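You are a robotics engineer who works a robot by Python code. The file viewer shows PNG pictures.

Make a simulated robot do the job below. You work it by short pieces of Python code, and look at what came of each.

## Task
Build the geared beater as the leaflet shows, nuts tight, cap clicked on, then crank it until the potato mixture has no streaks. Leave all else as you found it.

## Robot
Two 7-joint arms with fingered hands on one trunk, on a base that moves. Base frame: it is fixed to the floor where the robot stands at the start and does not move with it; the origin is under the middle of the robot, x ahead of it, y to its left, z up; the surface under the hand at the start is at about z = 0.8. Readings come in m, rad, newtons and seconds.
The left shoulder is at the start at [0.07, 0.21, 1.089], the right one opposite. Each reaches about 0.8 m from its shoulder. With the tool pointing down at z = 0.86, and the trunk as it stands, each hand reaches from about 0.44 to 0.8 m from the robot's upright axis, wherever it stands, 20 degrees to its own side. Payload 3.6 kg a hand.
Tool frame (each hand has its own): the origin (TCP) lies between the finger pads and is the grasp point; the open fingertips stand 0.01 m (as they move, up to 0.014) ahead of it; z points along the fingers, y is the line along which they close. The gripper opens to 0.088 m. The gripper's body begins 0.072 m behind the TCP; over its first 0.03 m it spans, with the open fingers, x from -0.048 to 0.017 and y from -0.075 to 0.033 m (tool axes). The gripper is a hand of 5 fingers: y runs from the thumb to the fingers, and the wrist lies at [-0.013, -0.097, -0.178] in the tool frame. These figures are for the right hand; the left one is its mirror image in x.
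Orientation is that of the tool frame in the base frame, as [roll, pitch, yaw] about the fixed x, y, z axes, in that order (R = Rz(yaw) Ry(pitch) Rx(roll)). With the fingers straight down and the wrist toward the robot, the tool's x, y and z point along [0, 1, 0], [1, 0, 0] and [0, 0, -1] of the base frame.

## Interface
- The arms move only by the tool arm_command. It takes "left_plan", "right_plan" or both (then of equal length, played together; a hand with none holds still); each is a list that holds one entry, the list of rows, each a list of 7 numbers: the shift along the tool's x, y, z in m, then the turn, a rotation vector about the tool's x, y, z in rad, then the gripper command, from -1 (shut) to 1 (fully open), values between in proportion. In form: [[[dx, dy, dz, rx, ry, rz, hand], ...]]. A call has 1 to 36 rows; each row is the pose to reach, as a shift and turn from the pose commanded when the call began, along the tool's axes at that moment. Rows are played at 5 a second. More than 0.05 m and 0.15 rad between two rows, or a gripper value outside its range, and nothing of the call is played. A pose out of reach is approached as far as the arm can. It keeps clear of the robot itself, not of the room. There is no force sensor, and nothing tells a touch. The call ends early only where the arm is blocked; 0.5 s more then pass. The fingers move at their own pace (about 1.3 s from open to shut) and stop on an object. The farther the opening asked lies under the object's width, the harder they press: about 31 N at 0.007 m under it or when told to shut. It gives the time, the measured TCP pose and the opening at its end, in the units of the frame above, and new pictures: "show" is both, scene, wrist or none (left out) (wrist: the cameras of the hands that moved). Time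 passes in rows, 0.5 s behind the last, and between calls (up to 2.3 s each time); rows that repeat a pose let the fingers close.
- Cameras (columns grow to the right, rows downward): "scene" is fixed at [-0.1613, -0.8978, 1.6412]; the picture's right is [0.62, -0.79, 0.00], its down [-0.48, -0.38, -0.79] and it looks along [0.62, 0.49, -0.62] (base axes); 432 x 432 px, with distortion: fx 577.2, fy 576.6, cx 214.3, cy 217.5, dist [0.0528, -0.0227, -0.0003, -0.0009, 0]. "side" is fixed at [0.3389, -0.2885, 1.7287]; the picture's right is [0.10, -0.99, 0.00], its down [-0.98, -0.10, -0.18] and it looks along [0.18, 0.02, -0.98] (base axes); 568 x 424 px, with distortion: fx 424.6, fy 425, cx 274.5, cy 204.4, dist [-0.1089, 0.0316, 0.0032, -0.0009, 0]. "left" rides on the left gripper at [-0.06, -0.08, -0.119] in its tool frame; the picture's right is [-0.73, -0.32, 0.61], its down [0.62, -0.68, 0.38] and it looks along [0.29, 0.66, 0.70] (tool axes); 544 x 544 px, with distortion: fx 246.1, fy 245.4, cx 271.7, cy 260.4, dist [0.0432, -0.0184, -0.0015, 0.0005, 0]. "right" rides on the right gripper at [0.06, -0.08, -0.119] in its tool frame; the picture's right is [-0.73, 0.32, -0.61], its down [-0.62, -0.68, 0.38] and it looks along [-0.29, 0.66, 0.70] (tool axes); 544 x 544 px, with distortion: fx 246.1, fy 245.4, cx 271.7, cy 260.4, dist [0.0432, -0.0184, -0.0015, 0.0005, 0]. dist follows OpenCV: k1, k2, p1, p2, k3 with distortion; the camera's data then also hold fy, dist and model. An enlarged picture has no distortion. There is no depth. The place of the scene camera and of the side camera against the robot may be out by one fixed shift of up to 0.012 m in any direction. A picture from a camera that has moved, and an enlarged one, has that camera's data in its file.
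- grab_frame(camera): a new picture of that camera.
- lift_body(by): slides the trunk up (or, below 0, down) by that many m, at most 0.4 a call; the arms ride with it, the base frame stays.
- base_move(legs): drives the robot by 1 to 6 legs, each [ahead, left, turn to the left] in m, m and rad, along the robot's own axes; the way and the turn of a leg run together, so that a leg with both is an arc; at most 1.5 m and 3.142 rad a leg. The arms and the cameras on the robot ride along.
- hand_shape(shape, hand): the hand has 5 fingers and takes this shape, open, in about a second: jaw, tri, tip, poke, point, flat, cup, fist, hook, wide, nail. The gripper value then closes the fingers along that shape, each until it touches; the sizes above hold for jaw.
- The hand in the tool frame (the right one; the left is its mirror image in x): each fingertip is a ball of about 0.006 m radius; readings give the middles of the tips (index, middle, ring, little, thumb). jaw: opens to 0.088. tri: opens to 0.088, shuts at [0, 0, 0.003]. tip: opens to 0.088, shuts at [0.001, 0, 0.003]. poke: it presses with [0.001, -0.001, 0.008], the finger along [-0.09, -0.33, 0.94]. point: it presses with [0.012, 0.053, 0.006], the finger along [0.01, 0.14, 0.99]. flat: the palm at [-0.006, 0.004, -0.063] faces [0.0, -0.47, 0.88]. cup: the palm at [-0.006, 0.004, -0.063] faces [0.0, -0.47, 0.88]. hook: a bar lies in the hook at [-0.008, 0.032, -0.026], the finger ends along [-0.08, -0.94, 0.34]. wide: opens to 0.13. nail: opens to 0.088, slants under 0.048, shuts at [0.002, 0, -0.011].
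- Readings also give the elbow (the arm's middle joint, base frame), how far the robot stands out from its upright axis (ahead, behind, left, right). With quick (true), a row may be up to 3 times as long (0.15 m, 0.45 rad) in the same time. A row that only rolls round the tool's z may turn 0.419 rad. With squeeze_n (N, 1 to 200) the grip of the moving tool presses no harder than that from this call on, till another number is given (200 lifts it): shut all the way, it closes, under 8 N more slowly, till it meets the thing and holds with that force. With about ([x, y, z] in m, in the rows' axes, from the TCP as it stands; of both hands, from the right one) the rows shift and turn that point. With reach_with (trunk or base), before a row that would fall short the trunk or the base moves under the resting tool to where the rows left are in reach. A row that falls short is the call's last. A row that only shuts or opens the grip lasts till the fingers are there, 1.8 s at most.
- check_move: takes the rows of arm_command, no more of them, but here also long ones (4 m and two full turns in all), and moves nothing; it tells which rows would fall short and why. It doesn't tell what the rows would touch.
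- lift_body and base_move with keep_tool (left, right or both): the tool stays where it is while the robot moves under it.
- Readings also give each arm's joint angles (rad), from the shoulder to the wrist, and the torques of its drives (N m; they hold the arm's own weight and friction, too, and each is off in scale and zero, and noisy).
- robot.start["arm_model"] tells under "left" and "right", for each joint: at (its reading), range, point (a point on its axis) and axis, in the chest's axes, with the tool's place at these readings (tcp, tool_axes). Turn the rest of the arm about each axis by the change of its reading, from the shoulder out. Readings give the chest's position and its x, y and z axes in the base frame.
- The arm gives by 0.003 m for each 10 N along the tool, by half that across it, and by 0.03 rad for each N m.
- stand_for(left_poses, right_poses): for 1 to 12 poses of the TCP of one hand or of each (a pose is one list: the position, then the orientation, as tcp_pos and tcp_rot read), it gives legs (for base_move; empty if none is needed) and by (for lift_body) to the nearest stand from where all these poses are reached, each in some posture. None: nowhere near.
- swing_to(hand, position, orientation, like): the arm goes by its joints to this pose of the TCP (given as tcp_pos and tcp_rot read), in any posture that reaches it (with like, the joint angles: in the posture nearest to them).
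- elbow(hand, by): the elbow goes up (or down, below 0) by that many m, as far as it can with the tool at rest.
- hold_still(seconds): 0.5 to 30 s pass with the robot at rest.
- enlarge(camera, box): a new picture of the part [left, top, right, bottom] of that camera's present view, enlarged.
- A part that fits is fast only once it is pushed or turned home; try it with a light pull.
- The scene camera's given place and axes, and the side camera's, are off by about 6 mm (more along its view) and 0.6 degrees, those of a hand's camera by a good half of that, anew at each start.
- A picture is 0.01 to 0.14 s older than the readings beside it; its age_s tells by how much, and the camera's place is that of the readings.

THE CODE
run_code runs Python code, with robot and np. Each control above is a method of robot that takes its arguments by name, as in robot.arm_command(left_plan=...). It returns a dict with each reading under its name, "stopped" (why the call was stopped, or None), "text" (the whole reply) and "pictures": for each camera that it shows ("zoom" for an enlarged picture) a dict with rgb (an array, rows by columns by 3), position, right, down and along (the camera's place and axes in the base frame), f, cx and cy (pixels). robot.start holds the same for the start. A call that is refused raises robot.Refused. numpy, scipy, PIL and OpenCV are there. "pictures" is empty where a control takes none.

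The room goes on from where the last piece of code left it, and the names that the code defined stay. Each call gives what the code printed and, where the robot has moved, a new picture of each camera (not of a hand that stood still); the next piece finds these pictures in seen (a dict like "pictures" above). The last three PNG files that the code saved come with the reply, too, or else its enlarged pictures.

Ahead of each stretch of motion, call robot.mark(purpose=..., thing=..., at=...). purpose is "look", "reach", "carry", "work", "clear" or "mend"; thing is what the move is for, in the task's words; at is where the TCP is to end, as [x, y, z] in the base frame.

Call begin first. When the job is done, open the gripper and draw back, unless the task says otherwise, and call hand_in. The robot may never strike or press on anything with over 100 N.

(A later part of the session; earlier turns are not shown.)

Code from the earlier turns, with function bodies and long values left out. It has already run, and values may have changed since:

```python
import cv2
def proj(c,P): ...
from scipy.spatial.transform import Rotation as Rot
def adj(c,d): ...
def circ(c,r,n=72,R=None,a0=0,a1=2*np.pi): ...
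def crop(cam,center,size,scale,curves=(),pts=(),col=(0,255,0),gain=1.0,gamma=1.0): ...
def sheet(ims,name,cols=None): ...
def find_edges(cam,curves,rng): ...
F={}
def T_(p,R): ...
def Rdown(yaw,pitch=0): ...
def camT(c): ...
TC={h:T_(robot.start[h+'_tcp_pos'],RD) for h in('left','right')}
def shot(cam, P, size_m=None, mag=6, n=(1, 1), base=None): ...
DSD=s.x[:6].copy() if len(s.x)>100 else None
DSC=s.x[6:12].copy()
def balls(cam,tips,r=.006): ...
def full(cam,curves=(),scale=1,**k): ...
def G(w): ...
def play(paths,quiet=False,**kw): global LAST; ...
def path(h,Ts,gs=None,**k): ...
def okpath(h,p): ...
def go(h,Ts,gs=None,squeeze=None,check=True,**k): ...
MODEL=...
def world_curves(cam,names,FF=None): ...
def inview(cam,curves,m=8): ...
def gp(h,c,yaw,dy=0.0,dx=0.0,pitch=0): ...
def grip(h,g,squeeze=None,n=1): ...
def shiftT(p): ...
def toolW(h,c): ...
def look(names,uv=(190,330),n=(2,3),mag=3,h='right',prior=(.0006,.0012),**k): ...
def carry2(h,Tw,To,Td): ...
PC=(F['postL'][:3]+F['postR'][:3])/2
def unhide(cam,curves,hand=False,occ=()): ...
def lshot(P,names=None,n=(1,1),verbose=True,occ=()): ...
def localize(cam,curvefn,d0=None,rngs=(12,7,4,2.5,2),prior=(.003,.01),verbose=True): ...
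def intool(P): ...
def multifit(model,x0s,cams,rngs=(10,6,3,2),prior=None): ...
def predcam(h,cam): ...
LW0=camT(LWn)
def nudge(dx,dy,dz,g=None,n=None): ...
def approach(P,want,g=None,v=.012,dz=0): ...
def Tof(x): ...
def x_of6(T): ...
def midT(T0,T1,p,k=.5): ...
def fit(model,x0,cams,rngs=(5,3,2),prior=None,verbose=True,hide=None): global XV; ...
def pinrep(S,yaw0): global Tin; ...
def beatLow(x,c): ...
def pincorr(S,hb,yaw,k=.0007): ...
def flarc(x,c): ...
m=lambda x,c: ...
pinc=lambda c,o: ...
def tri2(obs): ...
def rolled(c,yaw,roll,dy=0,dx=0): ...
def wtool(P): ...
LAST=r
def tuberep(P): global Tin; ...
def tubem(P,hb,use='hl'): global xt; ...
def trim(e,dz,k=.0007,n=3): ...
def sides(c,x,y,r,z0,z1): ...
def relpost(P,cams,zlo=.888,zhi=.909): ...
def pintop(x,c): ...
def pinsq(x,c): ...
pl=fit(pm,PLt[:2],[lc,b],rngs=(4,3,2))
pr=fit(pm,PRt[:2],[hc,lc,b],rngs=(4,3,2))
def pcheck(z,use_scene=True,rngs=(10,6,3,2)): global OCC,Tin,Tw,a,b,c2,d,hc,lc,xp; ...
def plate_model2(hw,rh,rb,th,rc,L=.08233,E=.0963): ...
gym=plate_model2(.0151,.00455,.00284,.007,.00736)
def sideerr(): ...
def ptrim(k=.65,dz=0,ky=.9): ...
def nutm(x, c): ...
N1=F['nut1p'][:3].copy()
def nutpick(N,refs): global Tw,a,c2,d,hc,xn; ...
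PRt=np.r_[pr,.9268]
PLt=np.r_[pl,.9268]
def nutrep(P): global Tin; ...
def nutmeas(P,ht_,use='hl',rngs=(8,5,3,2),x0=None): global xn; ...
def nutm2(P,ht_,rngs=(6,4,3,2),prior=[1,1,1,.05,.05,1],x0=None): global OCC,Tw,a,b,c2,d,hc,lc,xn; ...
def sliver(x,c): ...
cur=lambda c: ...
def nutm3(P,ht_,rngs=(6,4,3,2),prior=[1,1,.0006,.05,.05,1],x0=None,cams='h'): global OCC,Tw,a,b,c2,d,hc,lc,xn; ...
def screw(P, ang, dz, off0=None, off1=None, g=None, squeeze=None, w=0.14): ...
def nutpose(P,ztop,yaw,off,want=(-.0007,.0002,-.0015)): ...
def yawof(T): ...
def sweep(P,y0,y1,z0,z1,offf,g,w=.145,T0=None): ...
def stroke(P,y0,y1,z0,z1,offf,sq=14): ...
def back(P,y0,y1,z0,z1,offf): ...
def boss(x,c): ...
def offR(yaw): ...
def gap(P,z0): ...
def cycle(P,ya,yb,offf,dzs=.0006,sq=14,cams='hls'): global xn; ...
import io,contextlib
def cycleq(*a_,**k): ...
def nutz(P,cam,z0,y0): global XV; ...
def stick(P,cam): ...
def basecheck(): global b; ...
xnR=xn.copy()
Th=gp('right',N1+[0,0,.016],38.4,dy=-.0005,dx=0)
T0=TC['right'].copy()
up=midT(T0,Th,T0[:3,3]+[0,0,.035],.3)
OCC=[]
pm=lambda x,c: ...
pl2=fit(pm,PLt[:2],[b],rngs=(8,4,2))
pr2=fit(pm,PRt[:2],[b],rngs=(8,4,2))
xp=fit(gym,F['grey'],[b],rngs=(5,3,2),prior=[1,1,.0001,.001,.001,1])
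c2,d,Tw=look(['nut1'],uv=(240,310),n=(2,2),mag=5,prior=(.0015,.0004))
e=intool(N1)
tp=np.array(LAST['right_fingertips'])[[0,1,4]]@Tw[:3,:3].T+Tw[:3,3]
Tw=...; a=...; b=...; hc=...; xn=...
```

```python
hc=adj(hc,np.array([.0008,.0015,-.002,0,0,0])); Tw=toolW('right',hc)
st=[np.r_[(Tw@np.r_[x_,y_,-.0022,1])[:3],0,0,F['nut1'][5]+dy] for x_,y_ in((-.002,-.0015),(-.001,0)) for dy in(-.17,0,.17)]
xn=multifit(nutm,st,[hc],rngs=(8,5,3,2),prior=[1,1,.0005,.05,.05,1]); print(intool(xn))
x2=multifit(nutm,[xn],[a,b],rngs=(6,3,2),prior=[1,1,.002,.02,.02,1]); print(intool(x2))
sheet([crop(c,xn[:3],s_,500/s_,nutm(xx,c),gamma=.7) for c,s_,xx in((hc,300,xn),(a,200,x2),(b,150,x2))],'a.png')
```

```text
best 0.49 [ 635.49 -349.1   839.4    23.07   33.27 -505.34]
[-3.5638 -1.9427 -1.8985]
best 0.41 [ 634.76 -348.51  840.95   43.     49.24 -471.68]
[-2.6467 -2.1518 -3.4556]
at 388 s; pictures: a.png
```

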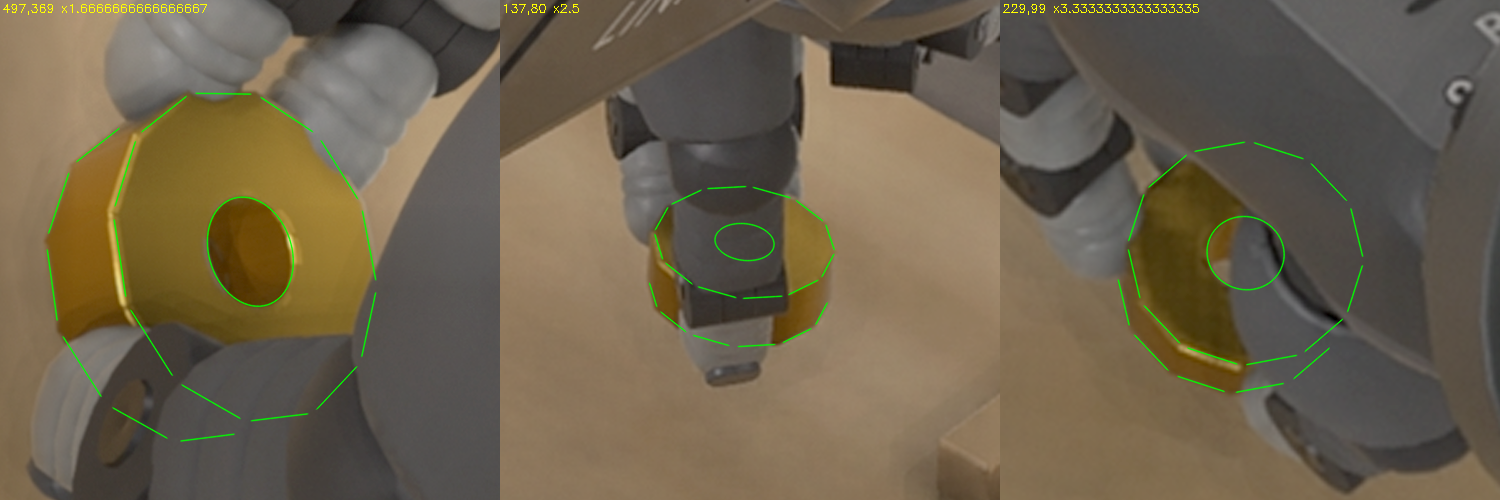

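```python
xn=np.r_[(Tw@np.r_[-.0031,-.002,-.0026,1])[:3],.03,.035,xn[5]]
F['nutR']=np.r_[pr2,.9246,0,0,xnR[5]]; MODEL['nutR']=nutm
LN=['postL','cap','shortL','grey','nutR']
c=shot('left',(360,110),mag=6,n=(2,3)); Tg=camT(c)
d0=np.r_[LW0[:3,3]-Tg[:3,3],Rot.from_matrix(LW0[:3,:3]@Tg[:3,:3].T).as_rotvec()]
best=None
for dd in([0,0,0,0,0,0],[.001,0,.002,0,0,0],[0,0,0,.005,-.005,0],[.001,0,.002,.005,-.005,0],[.001,0,.002,-.005,.005,0]):
    c2_,d2=localize(c,lambda c:unhide(c,world_curves(c,LN)),d0+dd,rngs=(16,10,6,3,2),prior=(.002,.004),verbose=False)
    cur=inview(c2_,world_curves(c2_,LN)); Q,N,Wt=find_edges(c2_,cur,2); sc=(Wt*(np.abs(((proj(c2_,np.vstack(cur))-Q)*N).sum(1))<.8)).mean()
    print(round(sc,2),np.round((d2-d0)*1000,2))
    if best is None or sc>best[0]: best=(sc,c2_)
lc=best[1]; LW0=camT(lc)
sheet([full(lc,inview(lc,world_curves(lc,LN+['green'])),.6,gamma=.7)],'b.png')
```

```text
0.49 [-1.2   0.12 -0.62  4.05 -4.79  0.31]
0.5 [-0.92  0.15 -0.57  4.05 -4.16  0.04]
0.49 [-1.46  0.09 -0.66  4.07 -5.43  0.53]
0.49 [-1.32  0.1  -0.6   4.14 -5.09  0.41]
0.22 [ 1.91 -3.98  0.8  -0.89  0.74 -1.57]
at 388 s; pictures: b.png
```

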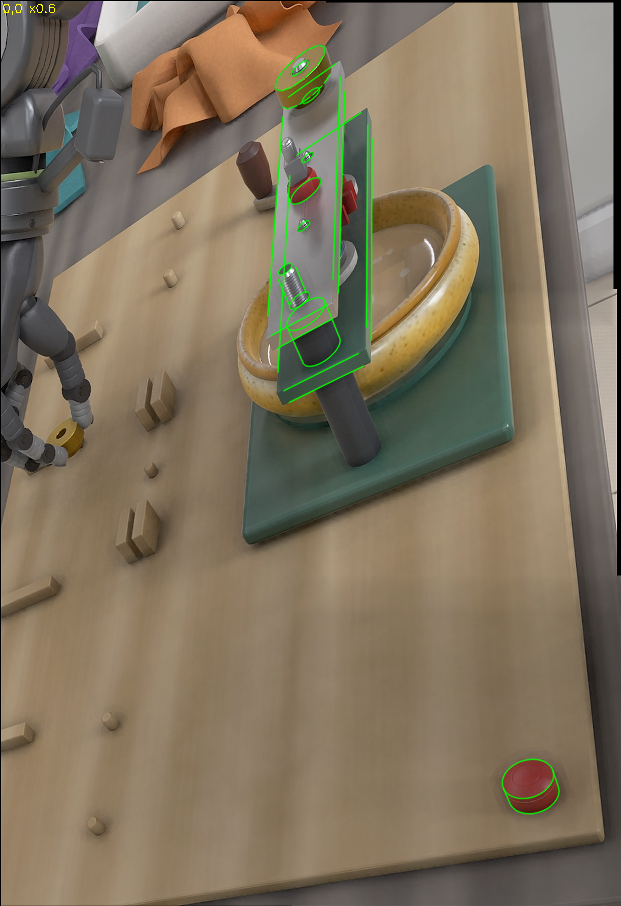

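```python
PLt=np.array([.4496,-.2151,.9268]); F['postL'][:3]=PLt; PRt=np.r_[(pr+pr2)/2+[0,-.0002],.9268]; F['postR'][:3]=PRt
To=Tof(np.r_[xn[:3],.02,.025,xn[5]]); Tin=np.linalg.inv(Tw)@To
Td=Tof(np.r_[PLt+[0,0,.014+.005],0,0,xn[5]+np.radians(70)])
Tt=carry2('right',Tw,To,Td); Tt[:3,3]+=[0,.001,-.001]
print(Tt[:3,3])
T0=TC['right']
r=go('right',[midT(T0,Tt,[.615,-.335,.905],.2),midT(T0,Tt,[.505,-.24,.972],.8),shiftT([0,0,.02])@Tt,Tt],v=.038,blend=.025)
RN=['grey','green','cap','nutR']; LN=['cap','shortL','grey','nutR']
nutm3(PLt,.019,rngs=(10,6,3,2))
```

```text
[ 0.4431 -0.2193  0.9473]
right t 390.9 cmd [ 443.0918 -219.2707  947.3164] read-cmd mm [-0.5  1.9  3. ] mrad [ 3.  0. -0.] w 0.0171
loc [-0.88 -0.08  0.5   4.27  1.17  0.74] med 0.47 n 431
toolW [ 443.2996 -214.5215  946.7004] -cmd [ 0.21  4.75 -0.62] mrad [7.8 1.5 0.4]
fit [ 447.37 -215.45  948.97  -12.29   30.87  731.03] med|r| 0.36 n 137
top [-2.2279 -0.3503 22.1688] bottom [-2.6599 -0.5224  8.1765] yaw 41.9 in tool [-3.6424 -2.1344 -2.1845] w 0.0171
at 391 s; pictures: scene, right, side, a.png
```

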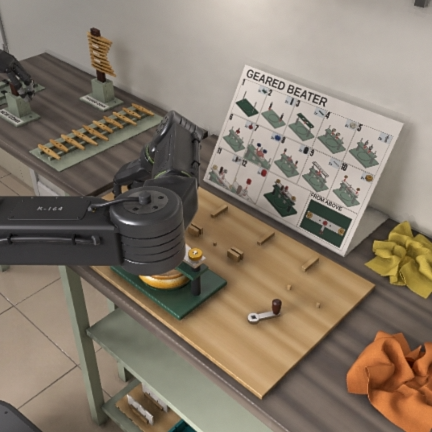

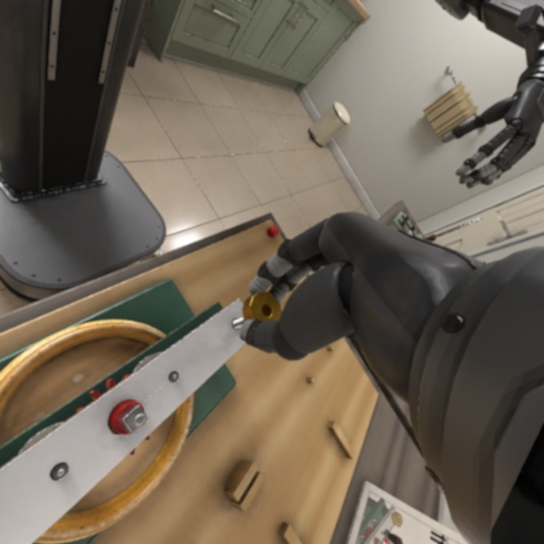

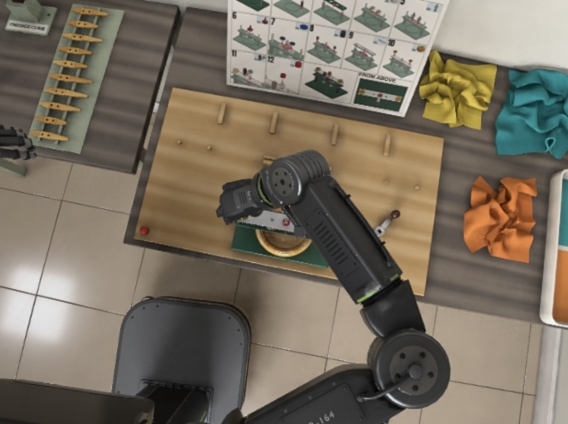

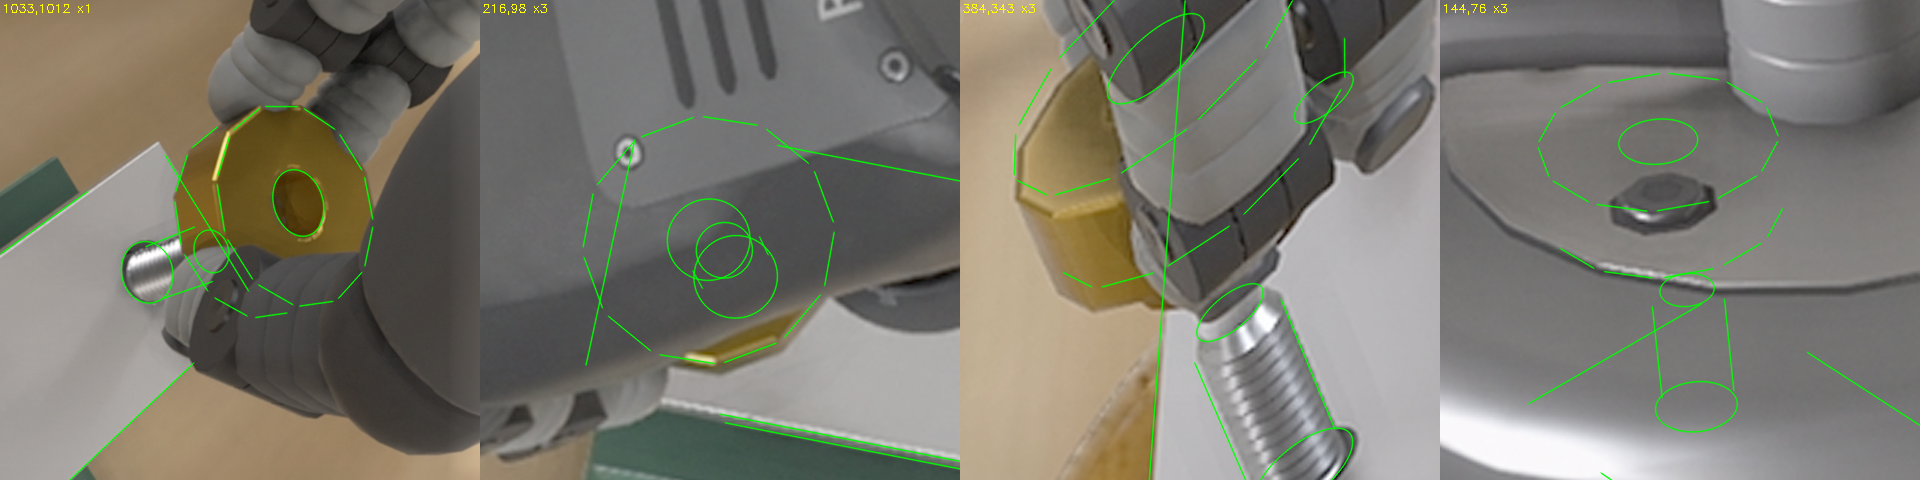

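```python
def goldmask(c,grow=3):
    im=c['rgb'].astype(float); g_=(im[...,0]>1.45*im[...,2]+6)&(im[...,1]>1.25*im[...,2])&(im[...,2]<.42*im[...,0]+8)
    g_=cv2.morphologyEx(g_.astype(np.uint8),cv2.MORPH_OPEN,np.ones((3,3),np.uint8)); g_=cv2.dilate(g_,np.ones((2*grow+1,2*grow+1),np.uint8))
    def m(uv):
        i=np.clip(np.round(uv[:,1]).astype(int),0,g_.shape[0]-1); j=np.clip(np.round(uv[:,0]).astype(int),0,g_.shape[1]-1); return g_[i,j]==0
    return m
lc['mask']=goldmask(lc); b['mask']=goldmask(b)
pp=fit(lambda x,c:[circ(x[:3],.003)]+sides(c,x[0],x[1],.004,.912,.925),PLt,[dict(lc,mask=None),hc],rngs=(5,3,2),prior=[1,1,.0002]); print('post',(pp-PLt)*1000)
x3=multifit(nutm,[xn+[0,dy,dz,0,0,0] for dy in(0,.001) for dz in(-.001,-.002)],[hc,lc,b],rngs=(6,4,3,2),prior=[1,1,1,.03,.03,1]); print((x3[:3]-PLt)*1000,intool(x3))
cur=lambda c:nutm(x3,c)+[circ(pp,.003)]+sides(c,pp[0],pp[1],.004,.912,.925)
Q=PLt+[0,0,.007]
sheet([crop(hc,Q,480,1.25,cur(hc),gamma=.7),crop(b,Q,150,4,cur(b),gamma=.6),crop(lc,Q,200,3,cur(lc),gamma=.6)],'a.png')
```

```text
fit [ 449.37 -215.24  926.75] med|r| 0.38 n 147
post [-0.2279 -0.1383 -0.0496]
best 0.25 [ 447.75 -214.38  947.63  -14.7    23.36  778.88]
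[-1.8507  0.7159 20.8272] [-4.2932 -1.2624 -0.8079]
at 391 s; pictures: a.png
```

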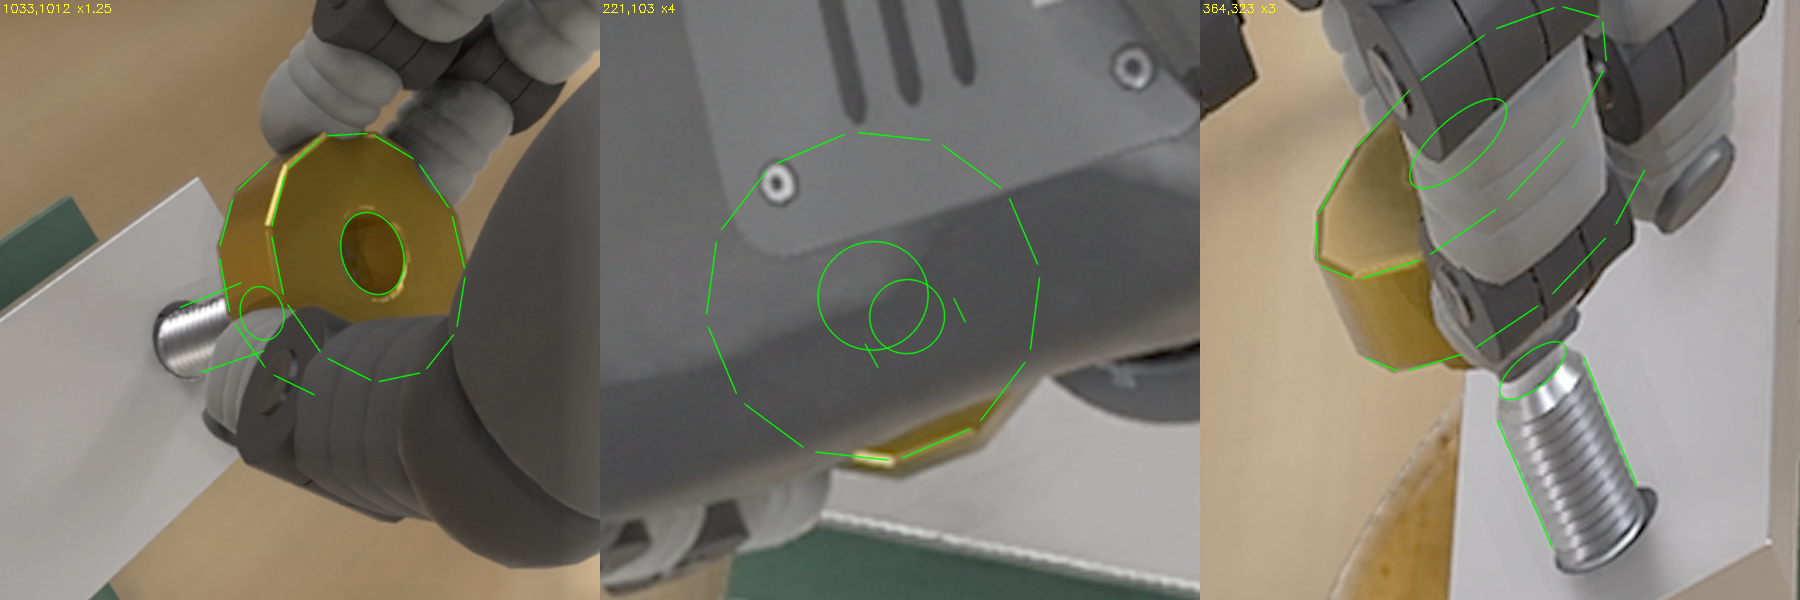

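```python
PLt=np.r_[pp[:2],.9268]; F['postL'][:3]=PLt; xn=x3.copy(); nutrep(PLt)
off=Tw[:3,3]-TC['right'][:3,3]; Pc=xn[:3]-off
Tt=shiftT([.0011,-.0004,-.005])@shiftT(Pc)@T_(np.zeros(3),Rot.from_rotvec([.01,-.016,0]).as_matrix())@shiftT(-Pc)@TC['right']
r=go('right',Tt,v=.0022,w=.02)
def nutm4(P,ht_,rngs=(6,4,3,2),x0=None,cams='hlt',prior=[1,1,1,.02,.02,1]):
    global xn,c2,d,Tw,hc,OCC,b,lc,a
    OCC=[(P[0],P[1],.0135,P[2]+ht_-.009,P[2]+ht_)]
    c2,d,Tw=look(RN,uv=(200,330),n=(4,4),mag=5,prior=(.0005,.0008)); hc=c2; hc['hand']=True; OCC=[]
    b=adj(shot('side',P+[0,0,.015]),DSD); lc=lshot((360,110),LN,n=(2,3),verbose=False); a=adj(shot('scene',P),DSC)
    for c in(lc,b,a): c['mask']=goldmask(c)
    cs=[dict(h=hc,l=lc,s=a,t=b)[k] for k in cams]
    xn=fit(nutm,x_of6(Tw@Tin) if x0 is None else x0,cs,rngs=rngs,prior=prior); nutrep(P)
    cur=lambda c:nutm(xn,c)+world_curves(c,['postR','postL','grey'])
    Q=P+[0,0,ht_-.012]
    sheet([crop(hc,Q,480,1,cur(hc),gamma=.7),crop(b,Q,160,3,cur(b),gamma=.6),crop(lc,Q,192,2.5,cur(lc),gamma=.6),crop(a,Q,160,3,cur(a),gamma=.6)],'a.png')
nutm4(PLt,.016)
```

```text
top [-1.6228  0.8542 20.8272] bottom [-1.9497  0.6483  6.8325] yaw 44.6 in tool [-4.2932 -1.2624 -0.8079] w 0.0171
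right t 391.8 cmd [ 444.2072 -219.661   942.244 ] read-cmd mm [-1.   2.6  2.8] mrad [-2.  4.  2.] w 0.0169
loc [-0.71 -0.69 -0.63  4.03  1.08 -0.11] med 0.41 n 417
toolW [ 444.168  -214.8974  940.2478] -cmd [-0.04  4.76 -2.  ] mrad [1.6 5.1 1.6]
fit [ 448.18 -214.86  941.56  -17.64   11.43  730.06] med|r| 0.45 n 203
top [-1.1876  0.3833 14.7646] bottom [-1.3476  0.1363  0.7676] yaw 41.8 in tool [-3.8787 -1.215  -1.1605] w 0.0169
at 392 s; pictures: scene, right, side, a.png
```

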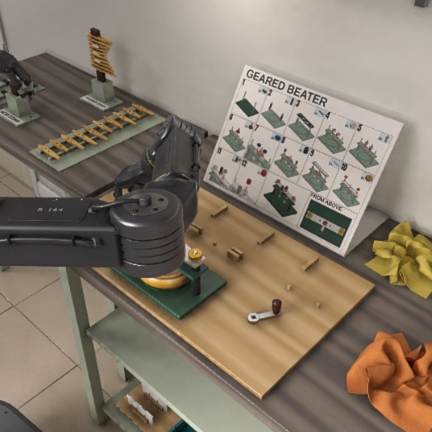

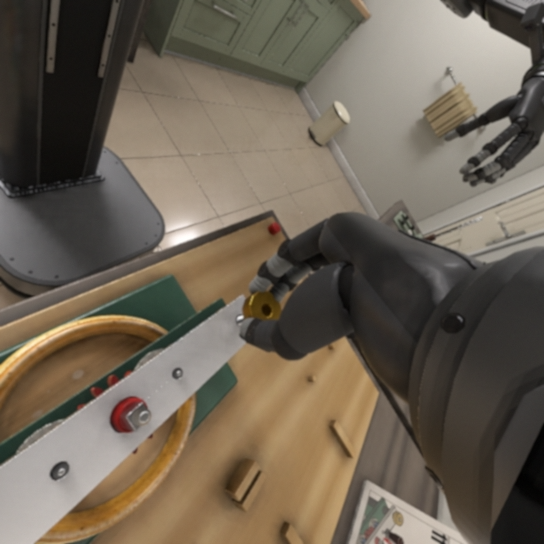

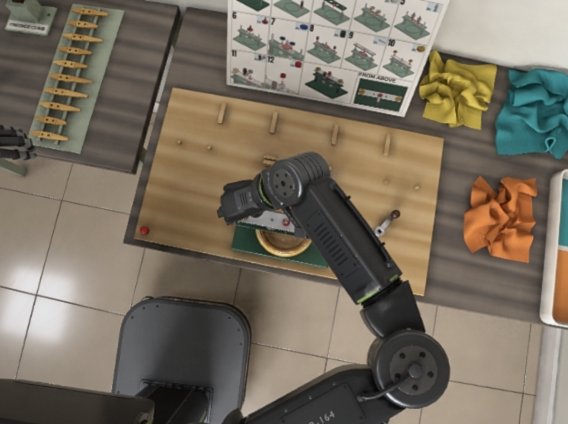

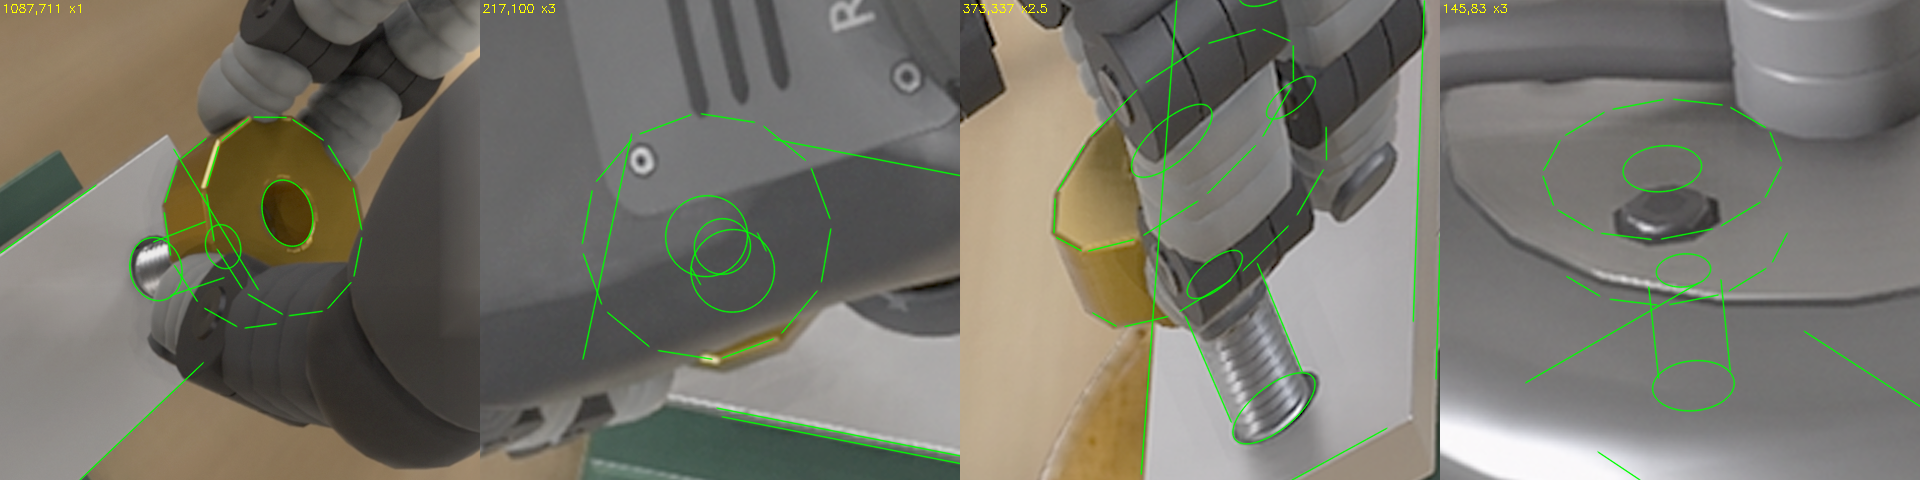

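```python
T0=TC['right'].copy()
r=play({'right':[(shiftT(v_)@T0,-1.) for v_ in([.0008,0,0],[.001,0,-.0002],[.001,0,-.001],[.001,0,-.0025],[.001,0,-.0045],[.001,0,-.0055])]})
nutm4(PLt,.009)
```

```text
right t 393.4 cmd [ 445.2072 -219.661   936.744 ] read-cmd mm [-1.1  3.4  2.1] mrad [-3.  3.  1.] w 0.0172
loc [-1.12 -0.94 -0.34  4.33  0.33 -0.06] med 0.43 n 392
toolW [ 444.7489 -214.3065  934.3926] -cmd [-0.46  5.35 -2.35] mrad [1.3 3.1 0.6]
fit [ 448.96 -214.54  936.26  -15.03   -5.41  708.68] med|r| 0.41 n 199
top [-0.4163  0.6961  9.4558] bottom [-0.3406  0.4857 -4.5424] yaw 40.6 in tool [-4.0004 -1.5289 -1.6982] w 0.0172
at 393 s; pictures: scene, right, side, a.png
```

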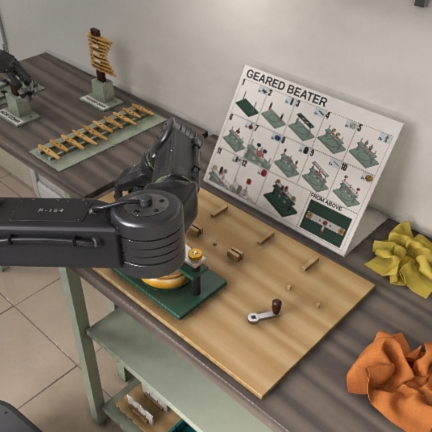

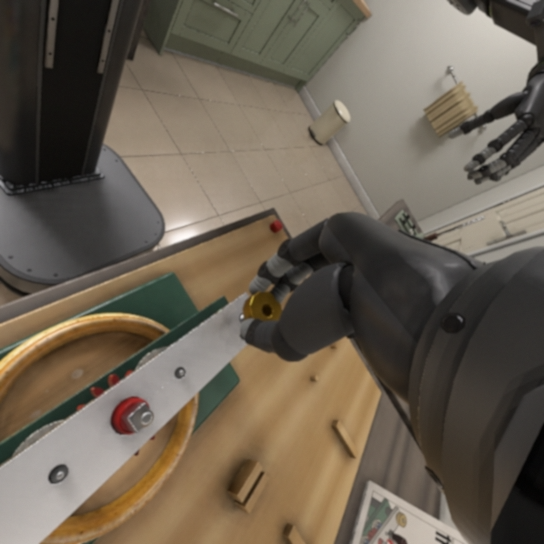

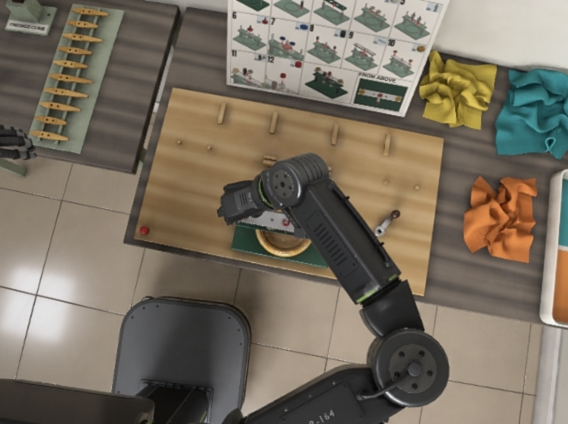

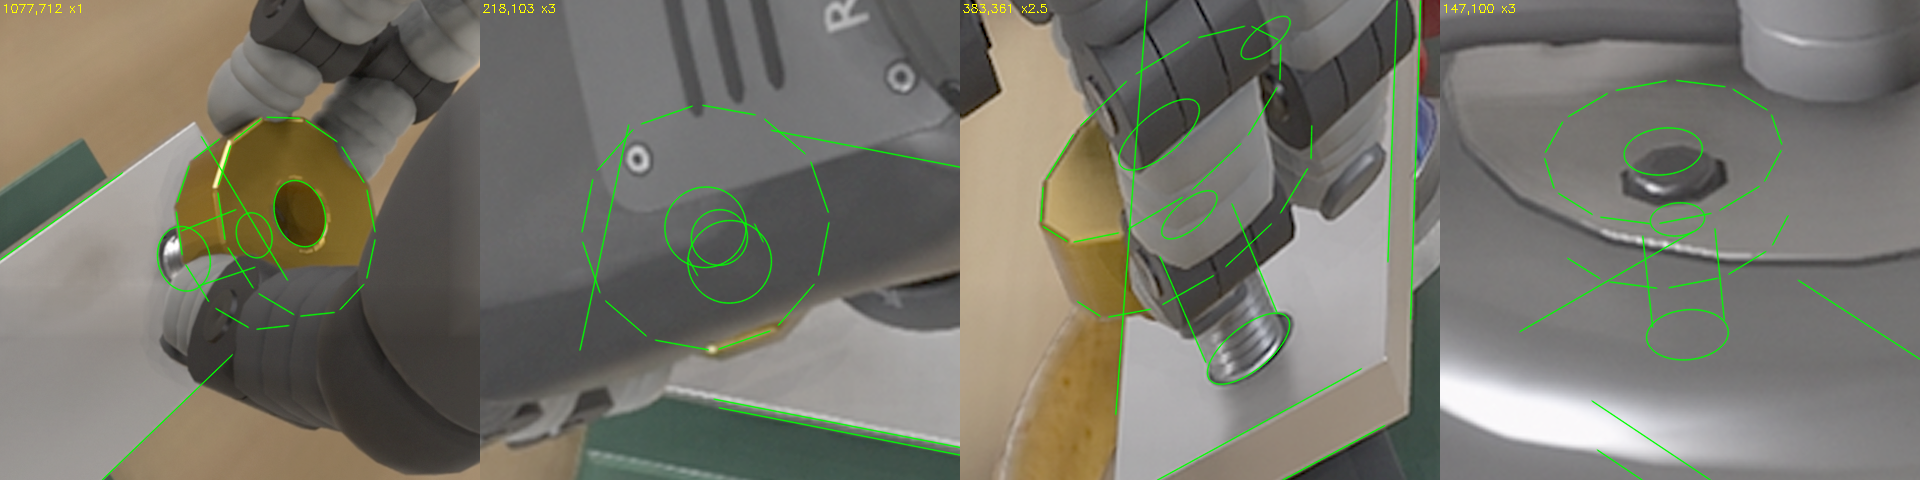

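```python
import inspect
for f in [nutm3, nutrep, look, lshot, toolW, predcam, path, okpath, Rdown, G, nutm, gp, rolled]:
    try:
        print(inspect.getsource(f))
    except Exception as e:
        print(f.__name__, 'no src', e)
nutm4(PLt,.0095)
```

```text
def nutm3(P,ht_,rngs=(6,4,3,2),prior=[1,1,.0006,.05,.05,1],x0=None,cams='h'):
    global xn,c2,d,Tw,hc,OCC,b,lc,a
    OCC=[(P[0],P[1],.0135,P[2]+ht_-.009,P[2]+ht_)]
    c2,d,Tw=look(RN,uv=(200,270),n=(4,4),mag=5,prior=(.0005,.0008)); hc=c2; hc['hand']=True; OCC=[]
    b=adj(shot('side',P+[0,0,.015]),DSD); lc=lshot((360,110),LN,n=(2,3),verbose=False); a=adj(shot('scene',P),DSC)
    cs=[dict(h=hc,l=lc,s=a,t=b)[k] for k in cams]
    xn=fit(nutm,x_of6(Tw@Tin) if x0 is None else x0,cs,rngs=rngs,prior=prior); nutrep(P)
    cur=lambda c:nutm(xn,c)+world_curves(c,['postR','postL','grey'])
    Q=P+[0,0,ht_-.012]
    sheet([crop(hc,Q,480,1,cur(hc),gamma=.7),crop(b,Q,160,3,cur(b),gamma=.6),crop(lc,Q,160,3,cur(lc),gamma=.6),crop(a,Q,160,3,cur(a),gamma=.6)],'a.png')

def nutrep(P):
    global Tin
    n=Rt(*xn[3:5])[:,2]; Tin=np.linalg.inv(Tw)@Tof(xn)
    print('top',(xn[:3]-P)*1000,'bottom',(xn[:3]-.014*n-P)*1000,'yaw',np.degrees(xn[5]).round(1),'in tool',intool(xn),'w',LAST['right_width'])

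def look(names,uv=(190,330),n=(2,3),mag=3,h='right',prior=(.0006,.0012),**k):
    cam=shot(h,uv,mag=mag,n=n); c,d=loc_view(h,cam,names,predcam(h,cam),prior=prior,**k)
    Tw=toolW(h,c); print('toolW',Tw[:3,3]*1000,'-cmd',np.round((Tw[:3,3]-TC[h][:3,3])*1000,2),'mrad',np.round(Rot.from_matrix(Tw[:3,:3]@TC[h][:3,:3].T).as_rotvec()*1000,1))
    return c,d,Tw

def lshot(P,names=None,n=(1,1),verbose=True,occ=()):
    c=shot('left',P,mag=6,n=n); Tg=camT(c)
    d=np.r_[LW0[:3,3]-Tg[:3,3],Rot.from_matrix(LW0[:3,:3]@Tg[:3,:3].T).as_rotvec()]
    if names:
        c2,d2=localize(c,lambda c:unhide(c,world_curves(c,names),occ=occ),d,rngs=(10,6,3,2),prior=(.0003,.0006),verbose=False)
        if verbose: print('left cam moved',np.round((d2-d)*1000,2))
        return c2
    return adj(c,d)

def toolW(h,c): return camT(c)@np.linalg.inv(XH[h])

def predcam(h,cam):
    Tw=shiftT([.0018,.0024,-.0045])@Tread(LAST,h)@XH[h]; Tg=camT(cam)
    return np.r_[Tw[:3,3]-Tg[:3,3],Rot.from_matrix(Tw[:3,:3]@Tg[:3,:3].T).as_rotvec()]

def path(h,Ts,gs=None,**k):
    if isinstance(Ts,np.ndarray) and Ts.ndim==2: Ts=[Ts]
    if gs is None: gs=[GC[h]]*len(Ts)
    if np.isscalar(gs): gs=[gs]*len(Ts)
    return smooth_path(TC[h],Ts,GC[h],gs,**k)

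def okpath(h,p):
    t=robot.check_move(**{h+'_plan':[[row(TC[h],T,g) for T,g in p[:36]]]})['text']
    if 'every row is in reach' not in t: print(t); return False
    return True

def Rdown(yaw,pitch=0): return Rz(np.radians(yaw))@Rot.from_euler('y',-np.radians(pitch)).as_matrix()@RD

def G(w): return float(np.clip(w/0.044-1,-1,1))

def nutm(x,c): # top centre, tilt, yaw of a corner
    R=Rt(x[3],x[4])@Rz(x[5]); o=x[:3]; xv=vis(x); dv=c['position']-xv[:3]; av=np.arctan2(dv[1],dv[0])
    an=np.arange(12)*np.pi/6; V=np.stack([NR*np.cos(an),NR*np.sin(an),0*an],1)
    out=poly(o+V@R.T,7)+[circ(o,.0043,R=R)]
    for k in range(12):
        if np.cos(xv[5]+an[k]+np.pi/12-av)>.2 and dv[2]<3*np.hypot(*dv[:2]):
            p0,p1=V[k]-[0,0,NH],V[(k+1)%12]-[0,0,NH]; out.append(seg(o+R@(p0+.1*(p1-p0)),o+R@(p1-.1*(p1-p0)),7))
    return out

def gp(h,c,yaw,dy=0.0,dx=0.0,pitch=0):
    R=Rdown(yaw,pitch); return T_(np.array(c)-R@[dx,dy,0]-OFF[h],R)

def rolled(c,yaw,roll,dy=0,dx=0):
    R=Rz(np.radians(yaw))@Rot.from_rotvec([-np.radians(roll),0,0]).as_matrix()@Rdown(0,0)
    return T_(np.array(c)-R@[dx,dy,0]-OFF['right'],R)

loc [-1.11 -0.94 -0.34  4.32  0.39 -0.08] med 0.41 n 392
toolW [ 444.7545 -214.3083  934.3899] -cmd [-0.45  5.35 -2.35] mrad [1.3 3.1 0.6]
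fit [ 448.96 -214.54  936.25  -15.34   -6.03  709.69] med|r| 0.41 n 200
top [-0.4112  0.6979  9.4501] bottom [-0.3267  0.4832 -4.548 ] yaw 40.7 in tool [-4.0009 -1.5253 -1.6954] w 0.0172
at 393 s; pictures: a.png
```

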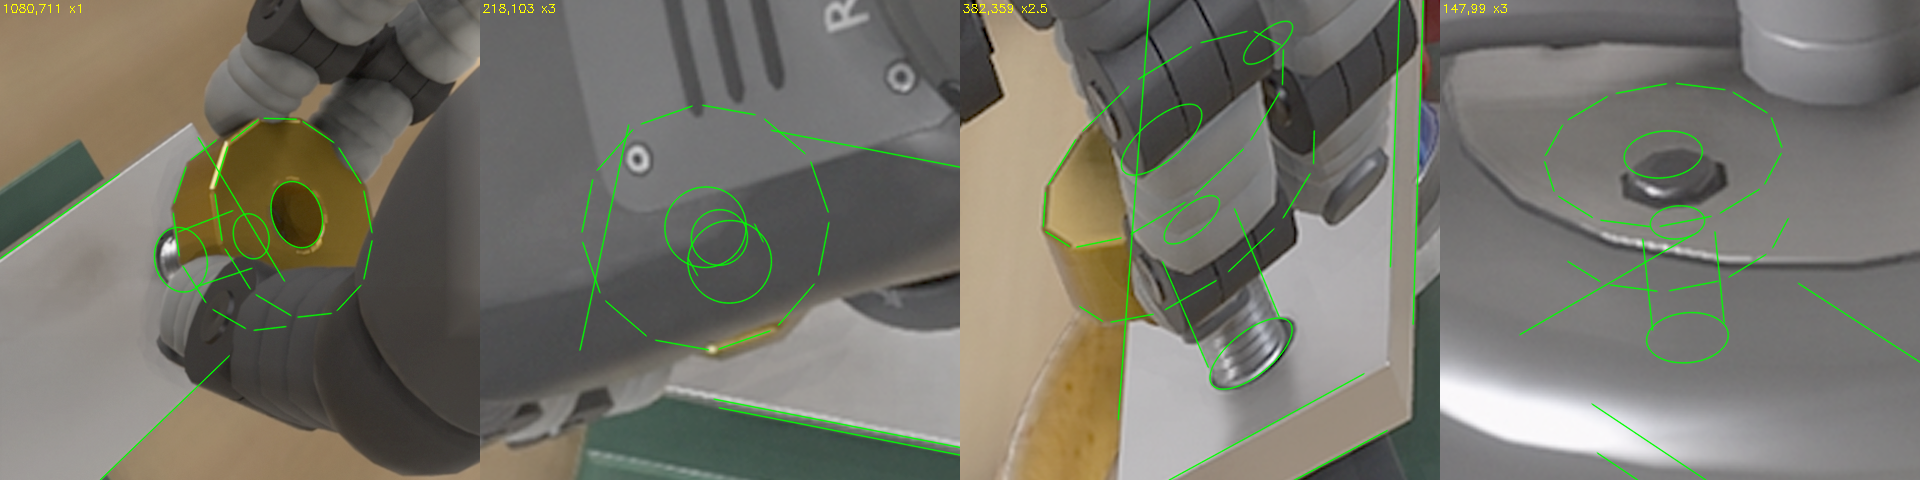

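```python
robot.mark(purpose='carry',thing='brass nut (left)',at=[0.4453,-0.2199,0.9297])
nudge(.00015,-.0003,-.0070,n=4)
nutm4(PLt,.0028)
print(LAST['right_joint torques'])
```

```text
right t 394.3 cmd [ 445.3572 -219.961   929.744 ] read-cmd mm [-1.   1.6  2.5] mrad [-1.  2. -0.] w 0.0172
loc [-0.92  0.77  0.69  1.41  0.6   1.38] med 0.36 n 354
toolW [ 445.065  -215.0097  928.5133] -cmd [-0.29  4.95 -1.23] mrad [0.6 3.  1.1]
fit [ 449.73 -214.95  929.65  -10.45   24.8   718.24] med|r| 0.44 n 201
top [0.3548 0.2929 2.8504] bottom [  0.0076   0.1465 -11.1445] yaw 41.2 in tool [-4.4911 -1.4016 -0.9462] w 0.0172
[9.94, -1.68, 6.33, -0.15, 0.5, 0.5, 0.03]
at 394 s; pictures: scene, right, side, a.png
```

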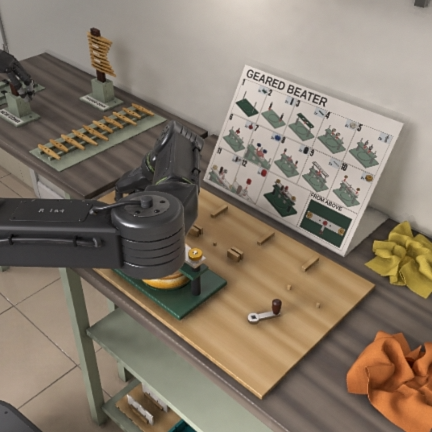

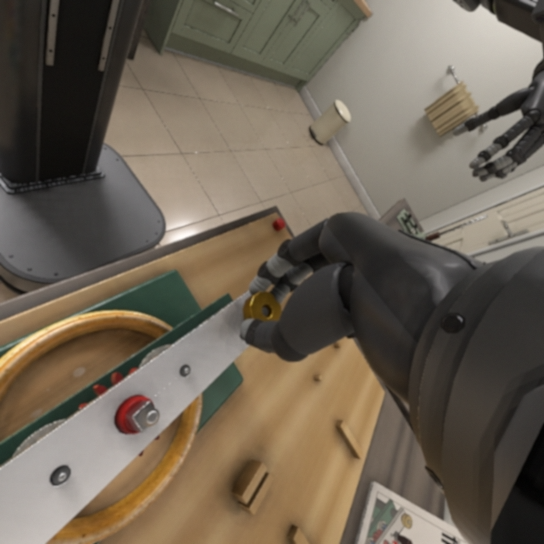

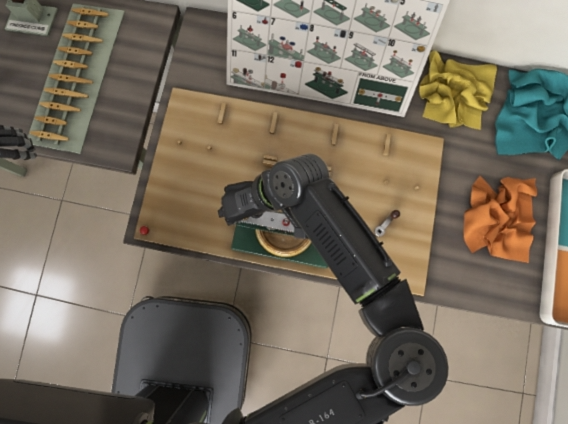

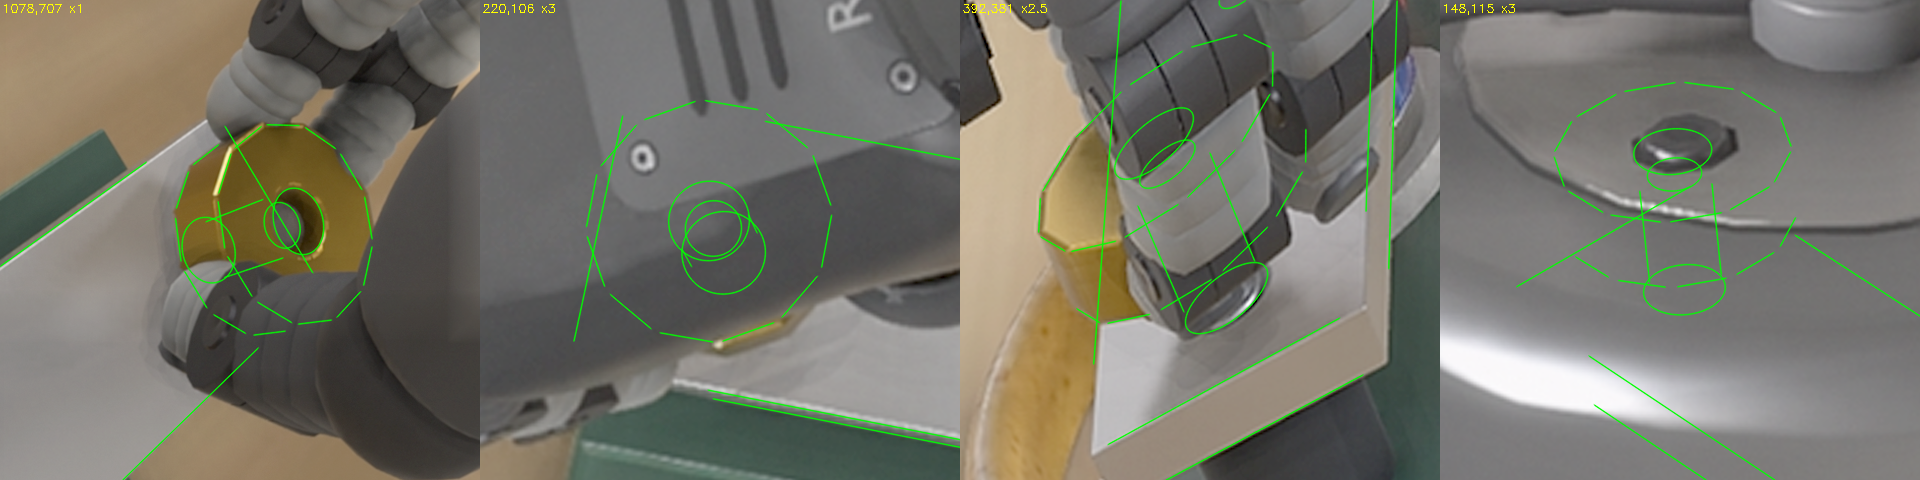

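```python
robot.mark(purpose='work',thing='brass nut (left)',at=[0.449,-0.219,0.928])
y0n=xn[5]
screw(PLt,-165,-.0011,off0=[-.0003,.005,-.0014],off1=[.0012,.0052,-.0010])
nutm4(PLt,.0022,x0=np.r_[PLt[:2],PLt[2]+.0022,0,0,y0n-np.radians(165)],cams='hls')
print(yawof(TC['right']),LAST['right_joint torques'])
```

```text
right t 399.3 cmd [ 452.4117 -219.5893  928.244 ] read-cmd mm [-0.9  2.7  4.1] mrad [ 1. -3.  1.] w 0.0167
loc [ 0.2   1.03  0.17  0.86 -0.16 -0.01] med 0.33 n 87
toolW [ 453.5181 -213.3626  927.8805] -cmd [ 1.11  6.23 -0.36] mrad [ 2.  -3.6  1.4]
fit [  449.18  -215.37   928.61     0.47   -41.62 -2124.99] med|r| 0.43 n 362
top [-0.1876 -0.1362  1.8095] bottom [  0.3949  -0.1297 -12.1784] yaw -121.8 in tool [-4.7529 -0.7049 -0.5223] w 0.0167
-56.58372902384818 [9.31, -1.61, 2.61, -0.45, 0.52, -0.15, -0.03]
at 399 s; pictures: scene, right, side, a.png
```

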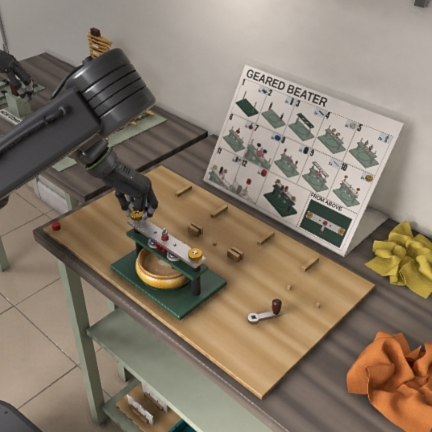

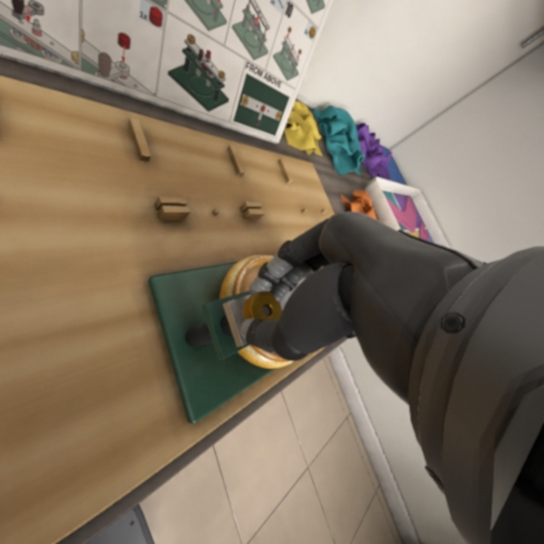

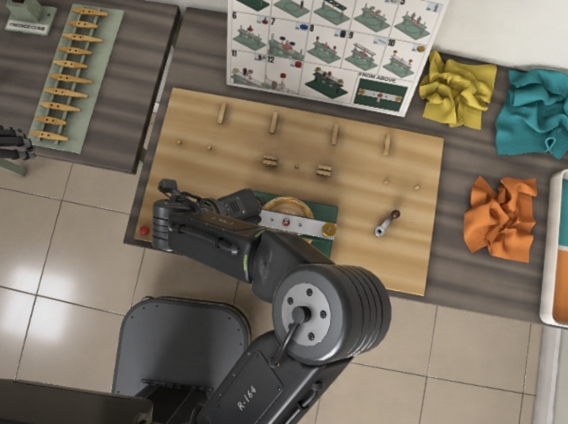

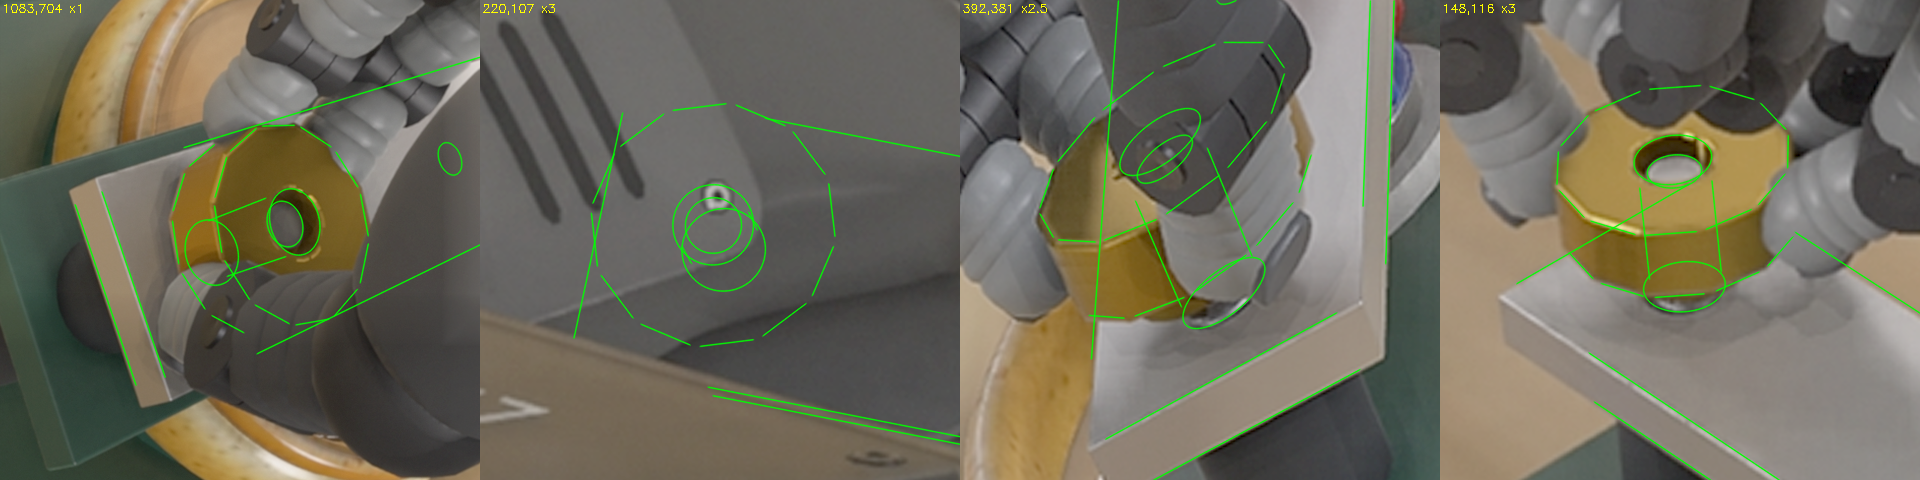

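```python
def offL(yaw): return np.array([np.interp(yaw,[-70,110],[.0011,-.0003]),np.interp(yaw,[-70,110],[.0060,.0052]),np.interp(yaw,[-70,110],[-.0008,-.0023])])
def cyc4(P,ya,yb,offf,dzs=.0006,sq=14,cams='hls'):
    global xn
    zt=xn[2]; ynut=xn[5]
    s=io.StringIO()
    with contextlib.redirect_stdout(s):
        back(P,yawof(TC['right']),ya,zt,zt-.0002,offf)
        stroke(P,ya,yb,zt-.0002,zt-.0002-dzs,offf,sq)
        nutm4(P,zt-P[2]-dzs,cams=cams,prior=[.001,.001,.001,.02,.02,1],x0=np.r_[P[:2],zt-dzs,0,0,ynut-np.radians(ya-yb)])
    L=s.getvalue().splitlines(); print('\n'.join(l for l in L if l.startswith(('top','!!!','toolW','fit'))))
    print('turned',np.degrees(xn[5]-ynut).round(1),LAST['right_joint torques'],LAST['t'])
cyc4(PLt,110,-70,offL)
```

```text
toolW [ 450.3495 -215.1368  925.6087] -cmd [ 1.49  5.67 -1.5 ] mrad [ 0.  -8.8 -1.1]
fit [  449.13  -215.43   927.92   -14.89   -44.76 -5203.89] med|r| 0.61 n 296
top [-0.2444 -0.1936  1.1213] bottom [  0.382   -0.402  -12.8632] yaw -298.2 in tool [-1.23   -0.1322 -2.3233] w 0.0173
turned -176.4 [11.09, -0.87, 2.56, -2.28, -0.28, -0.7, 0.1] 413.5
at 413 s; pictures: scene, right, side, a.png
```

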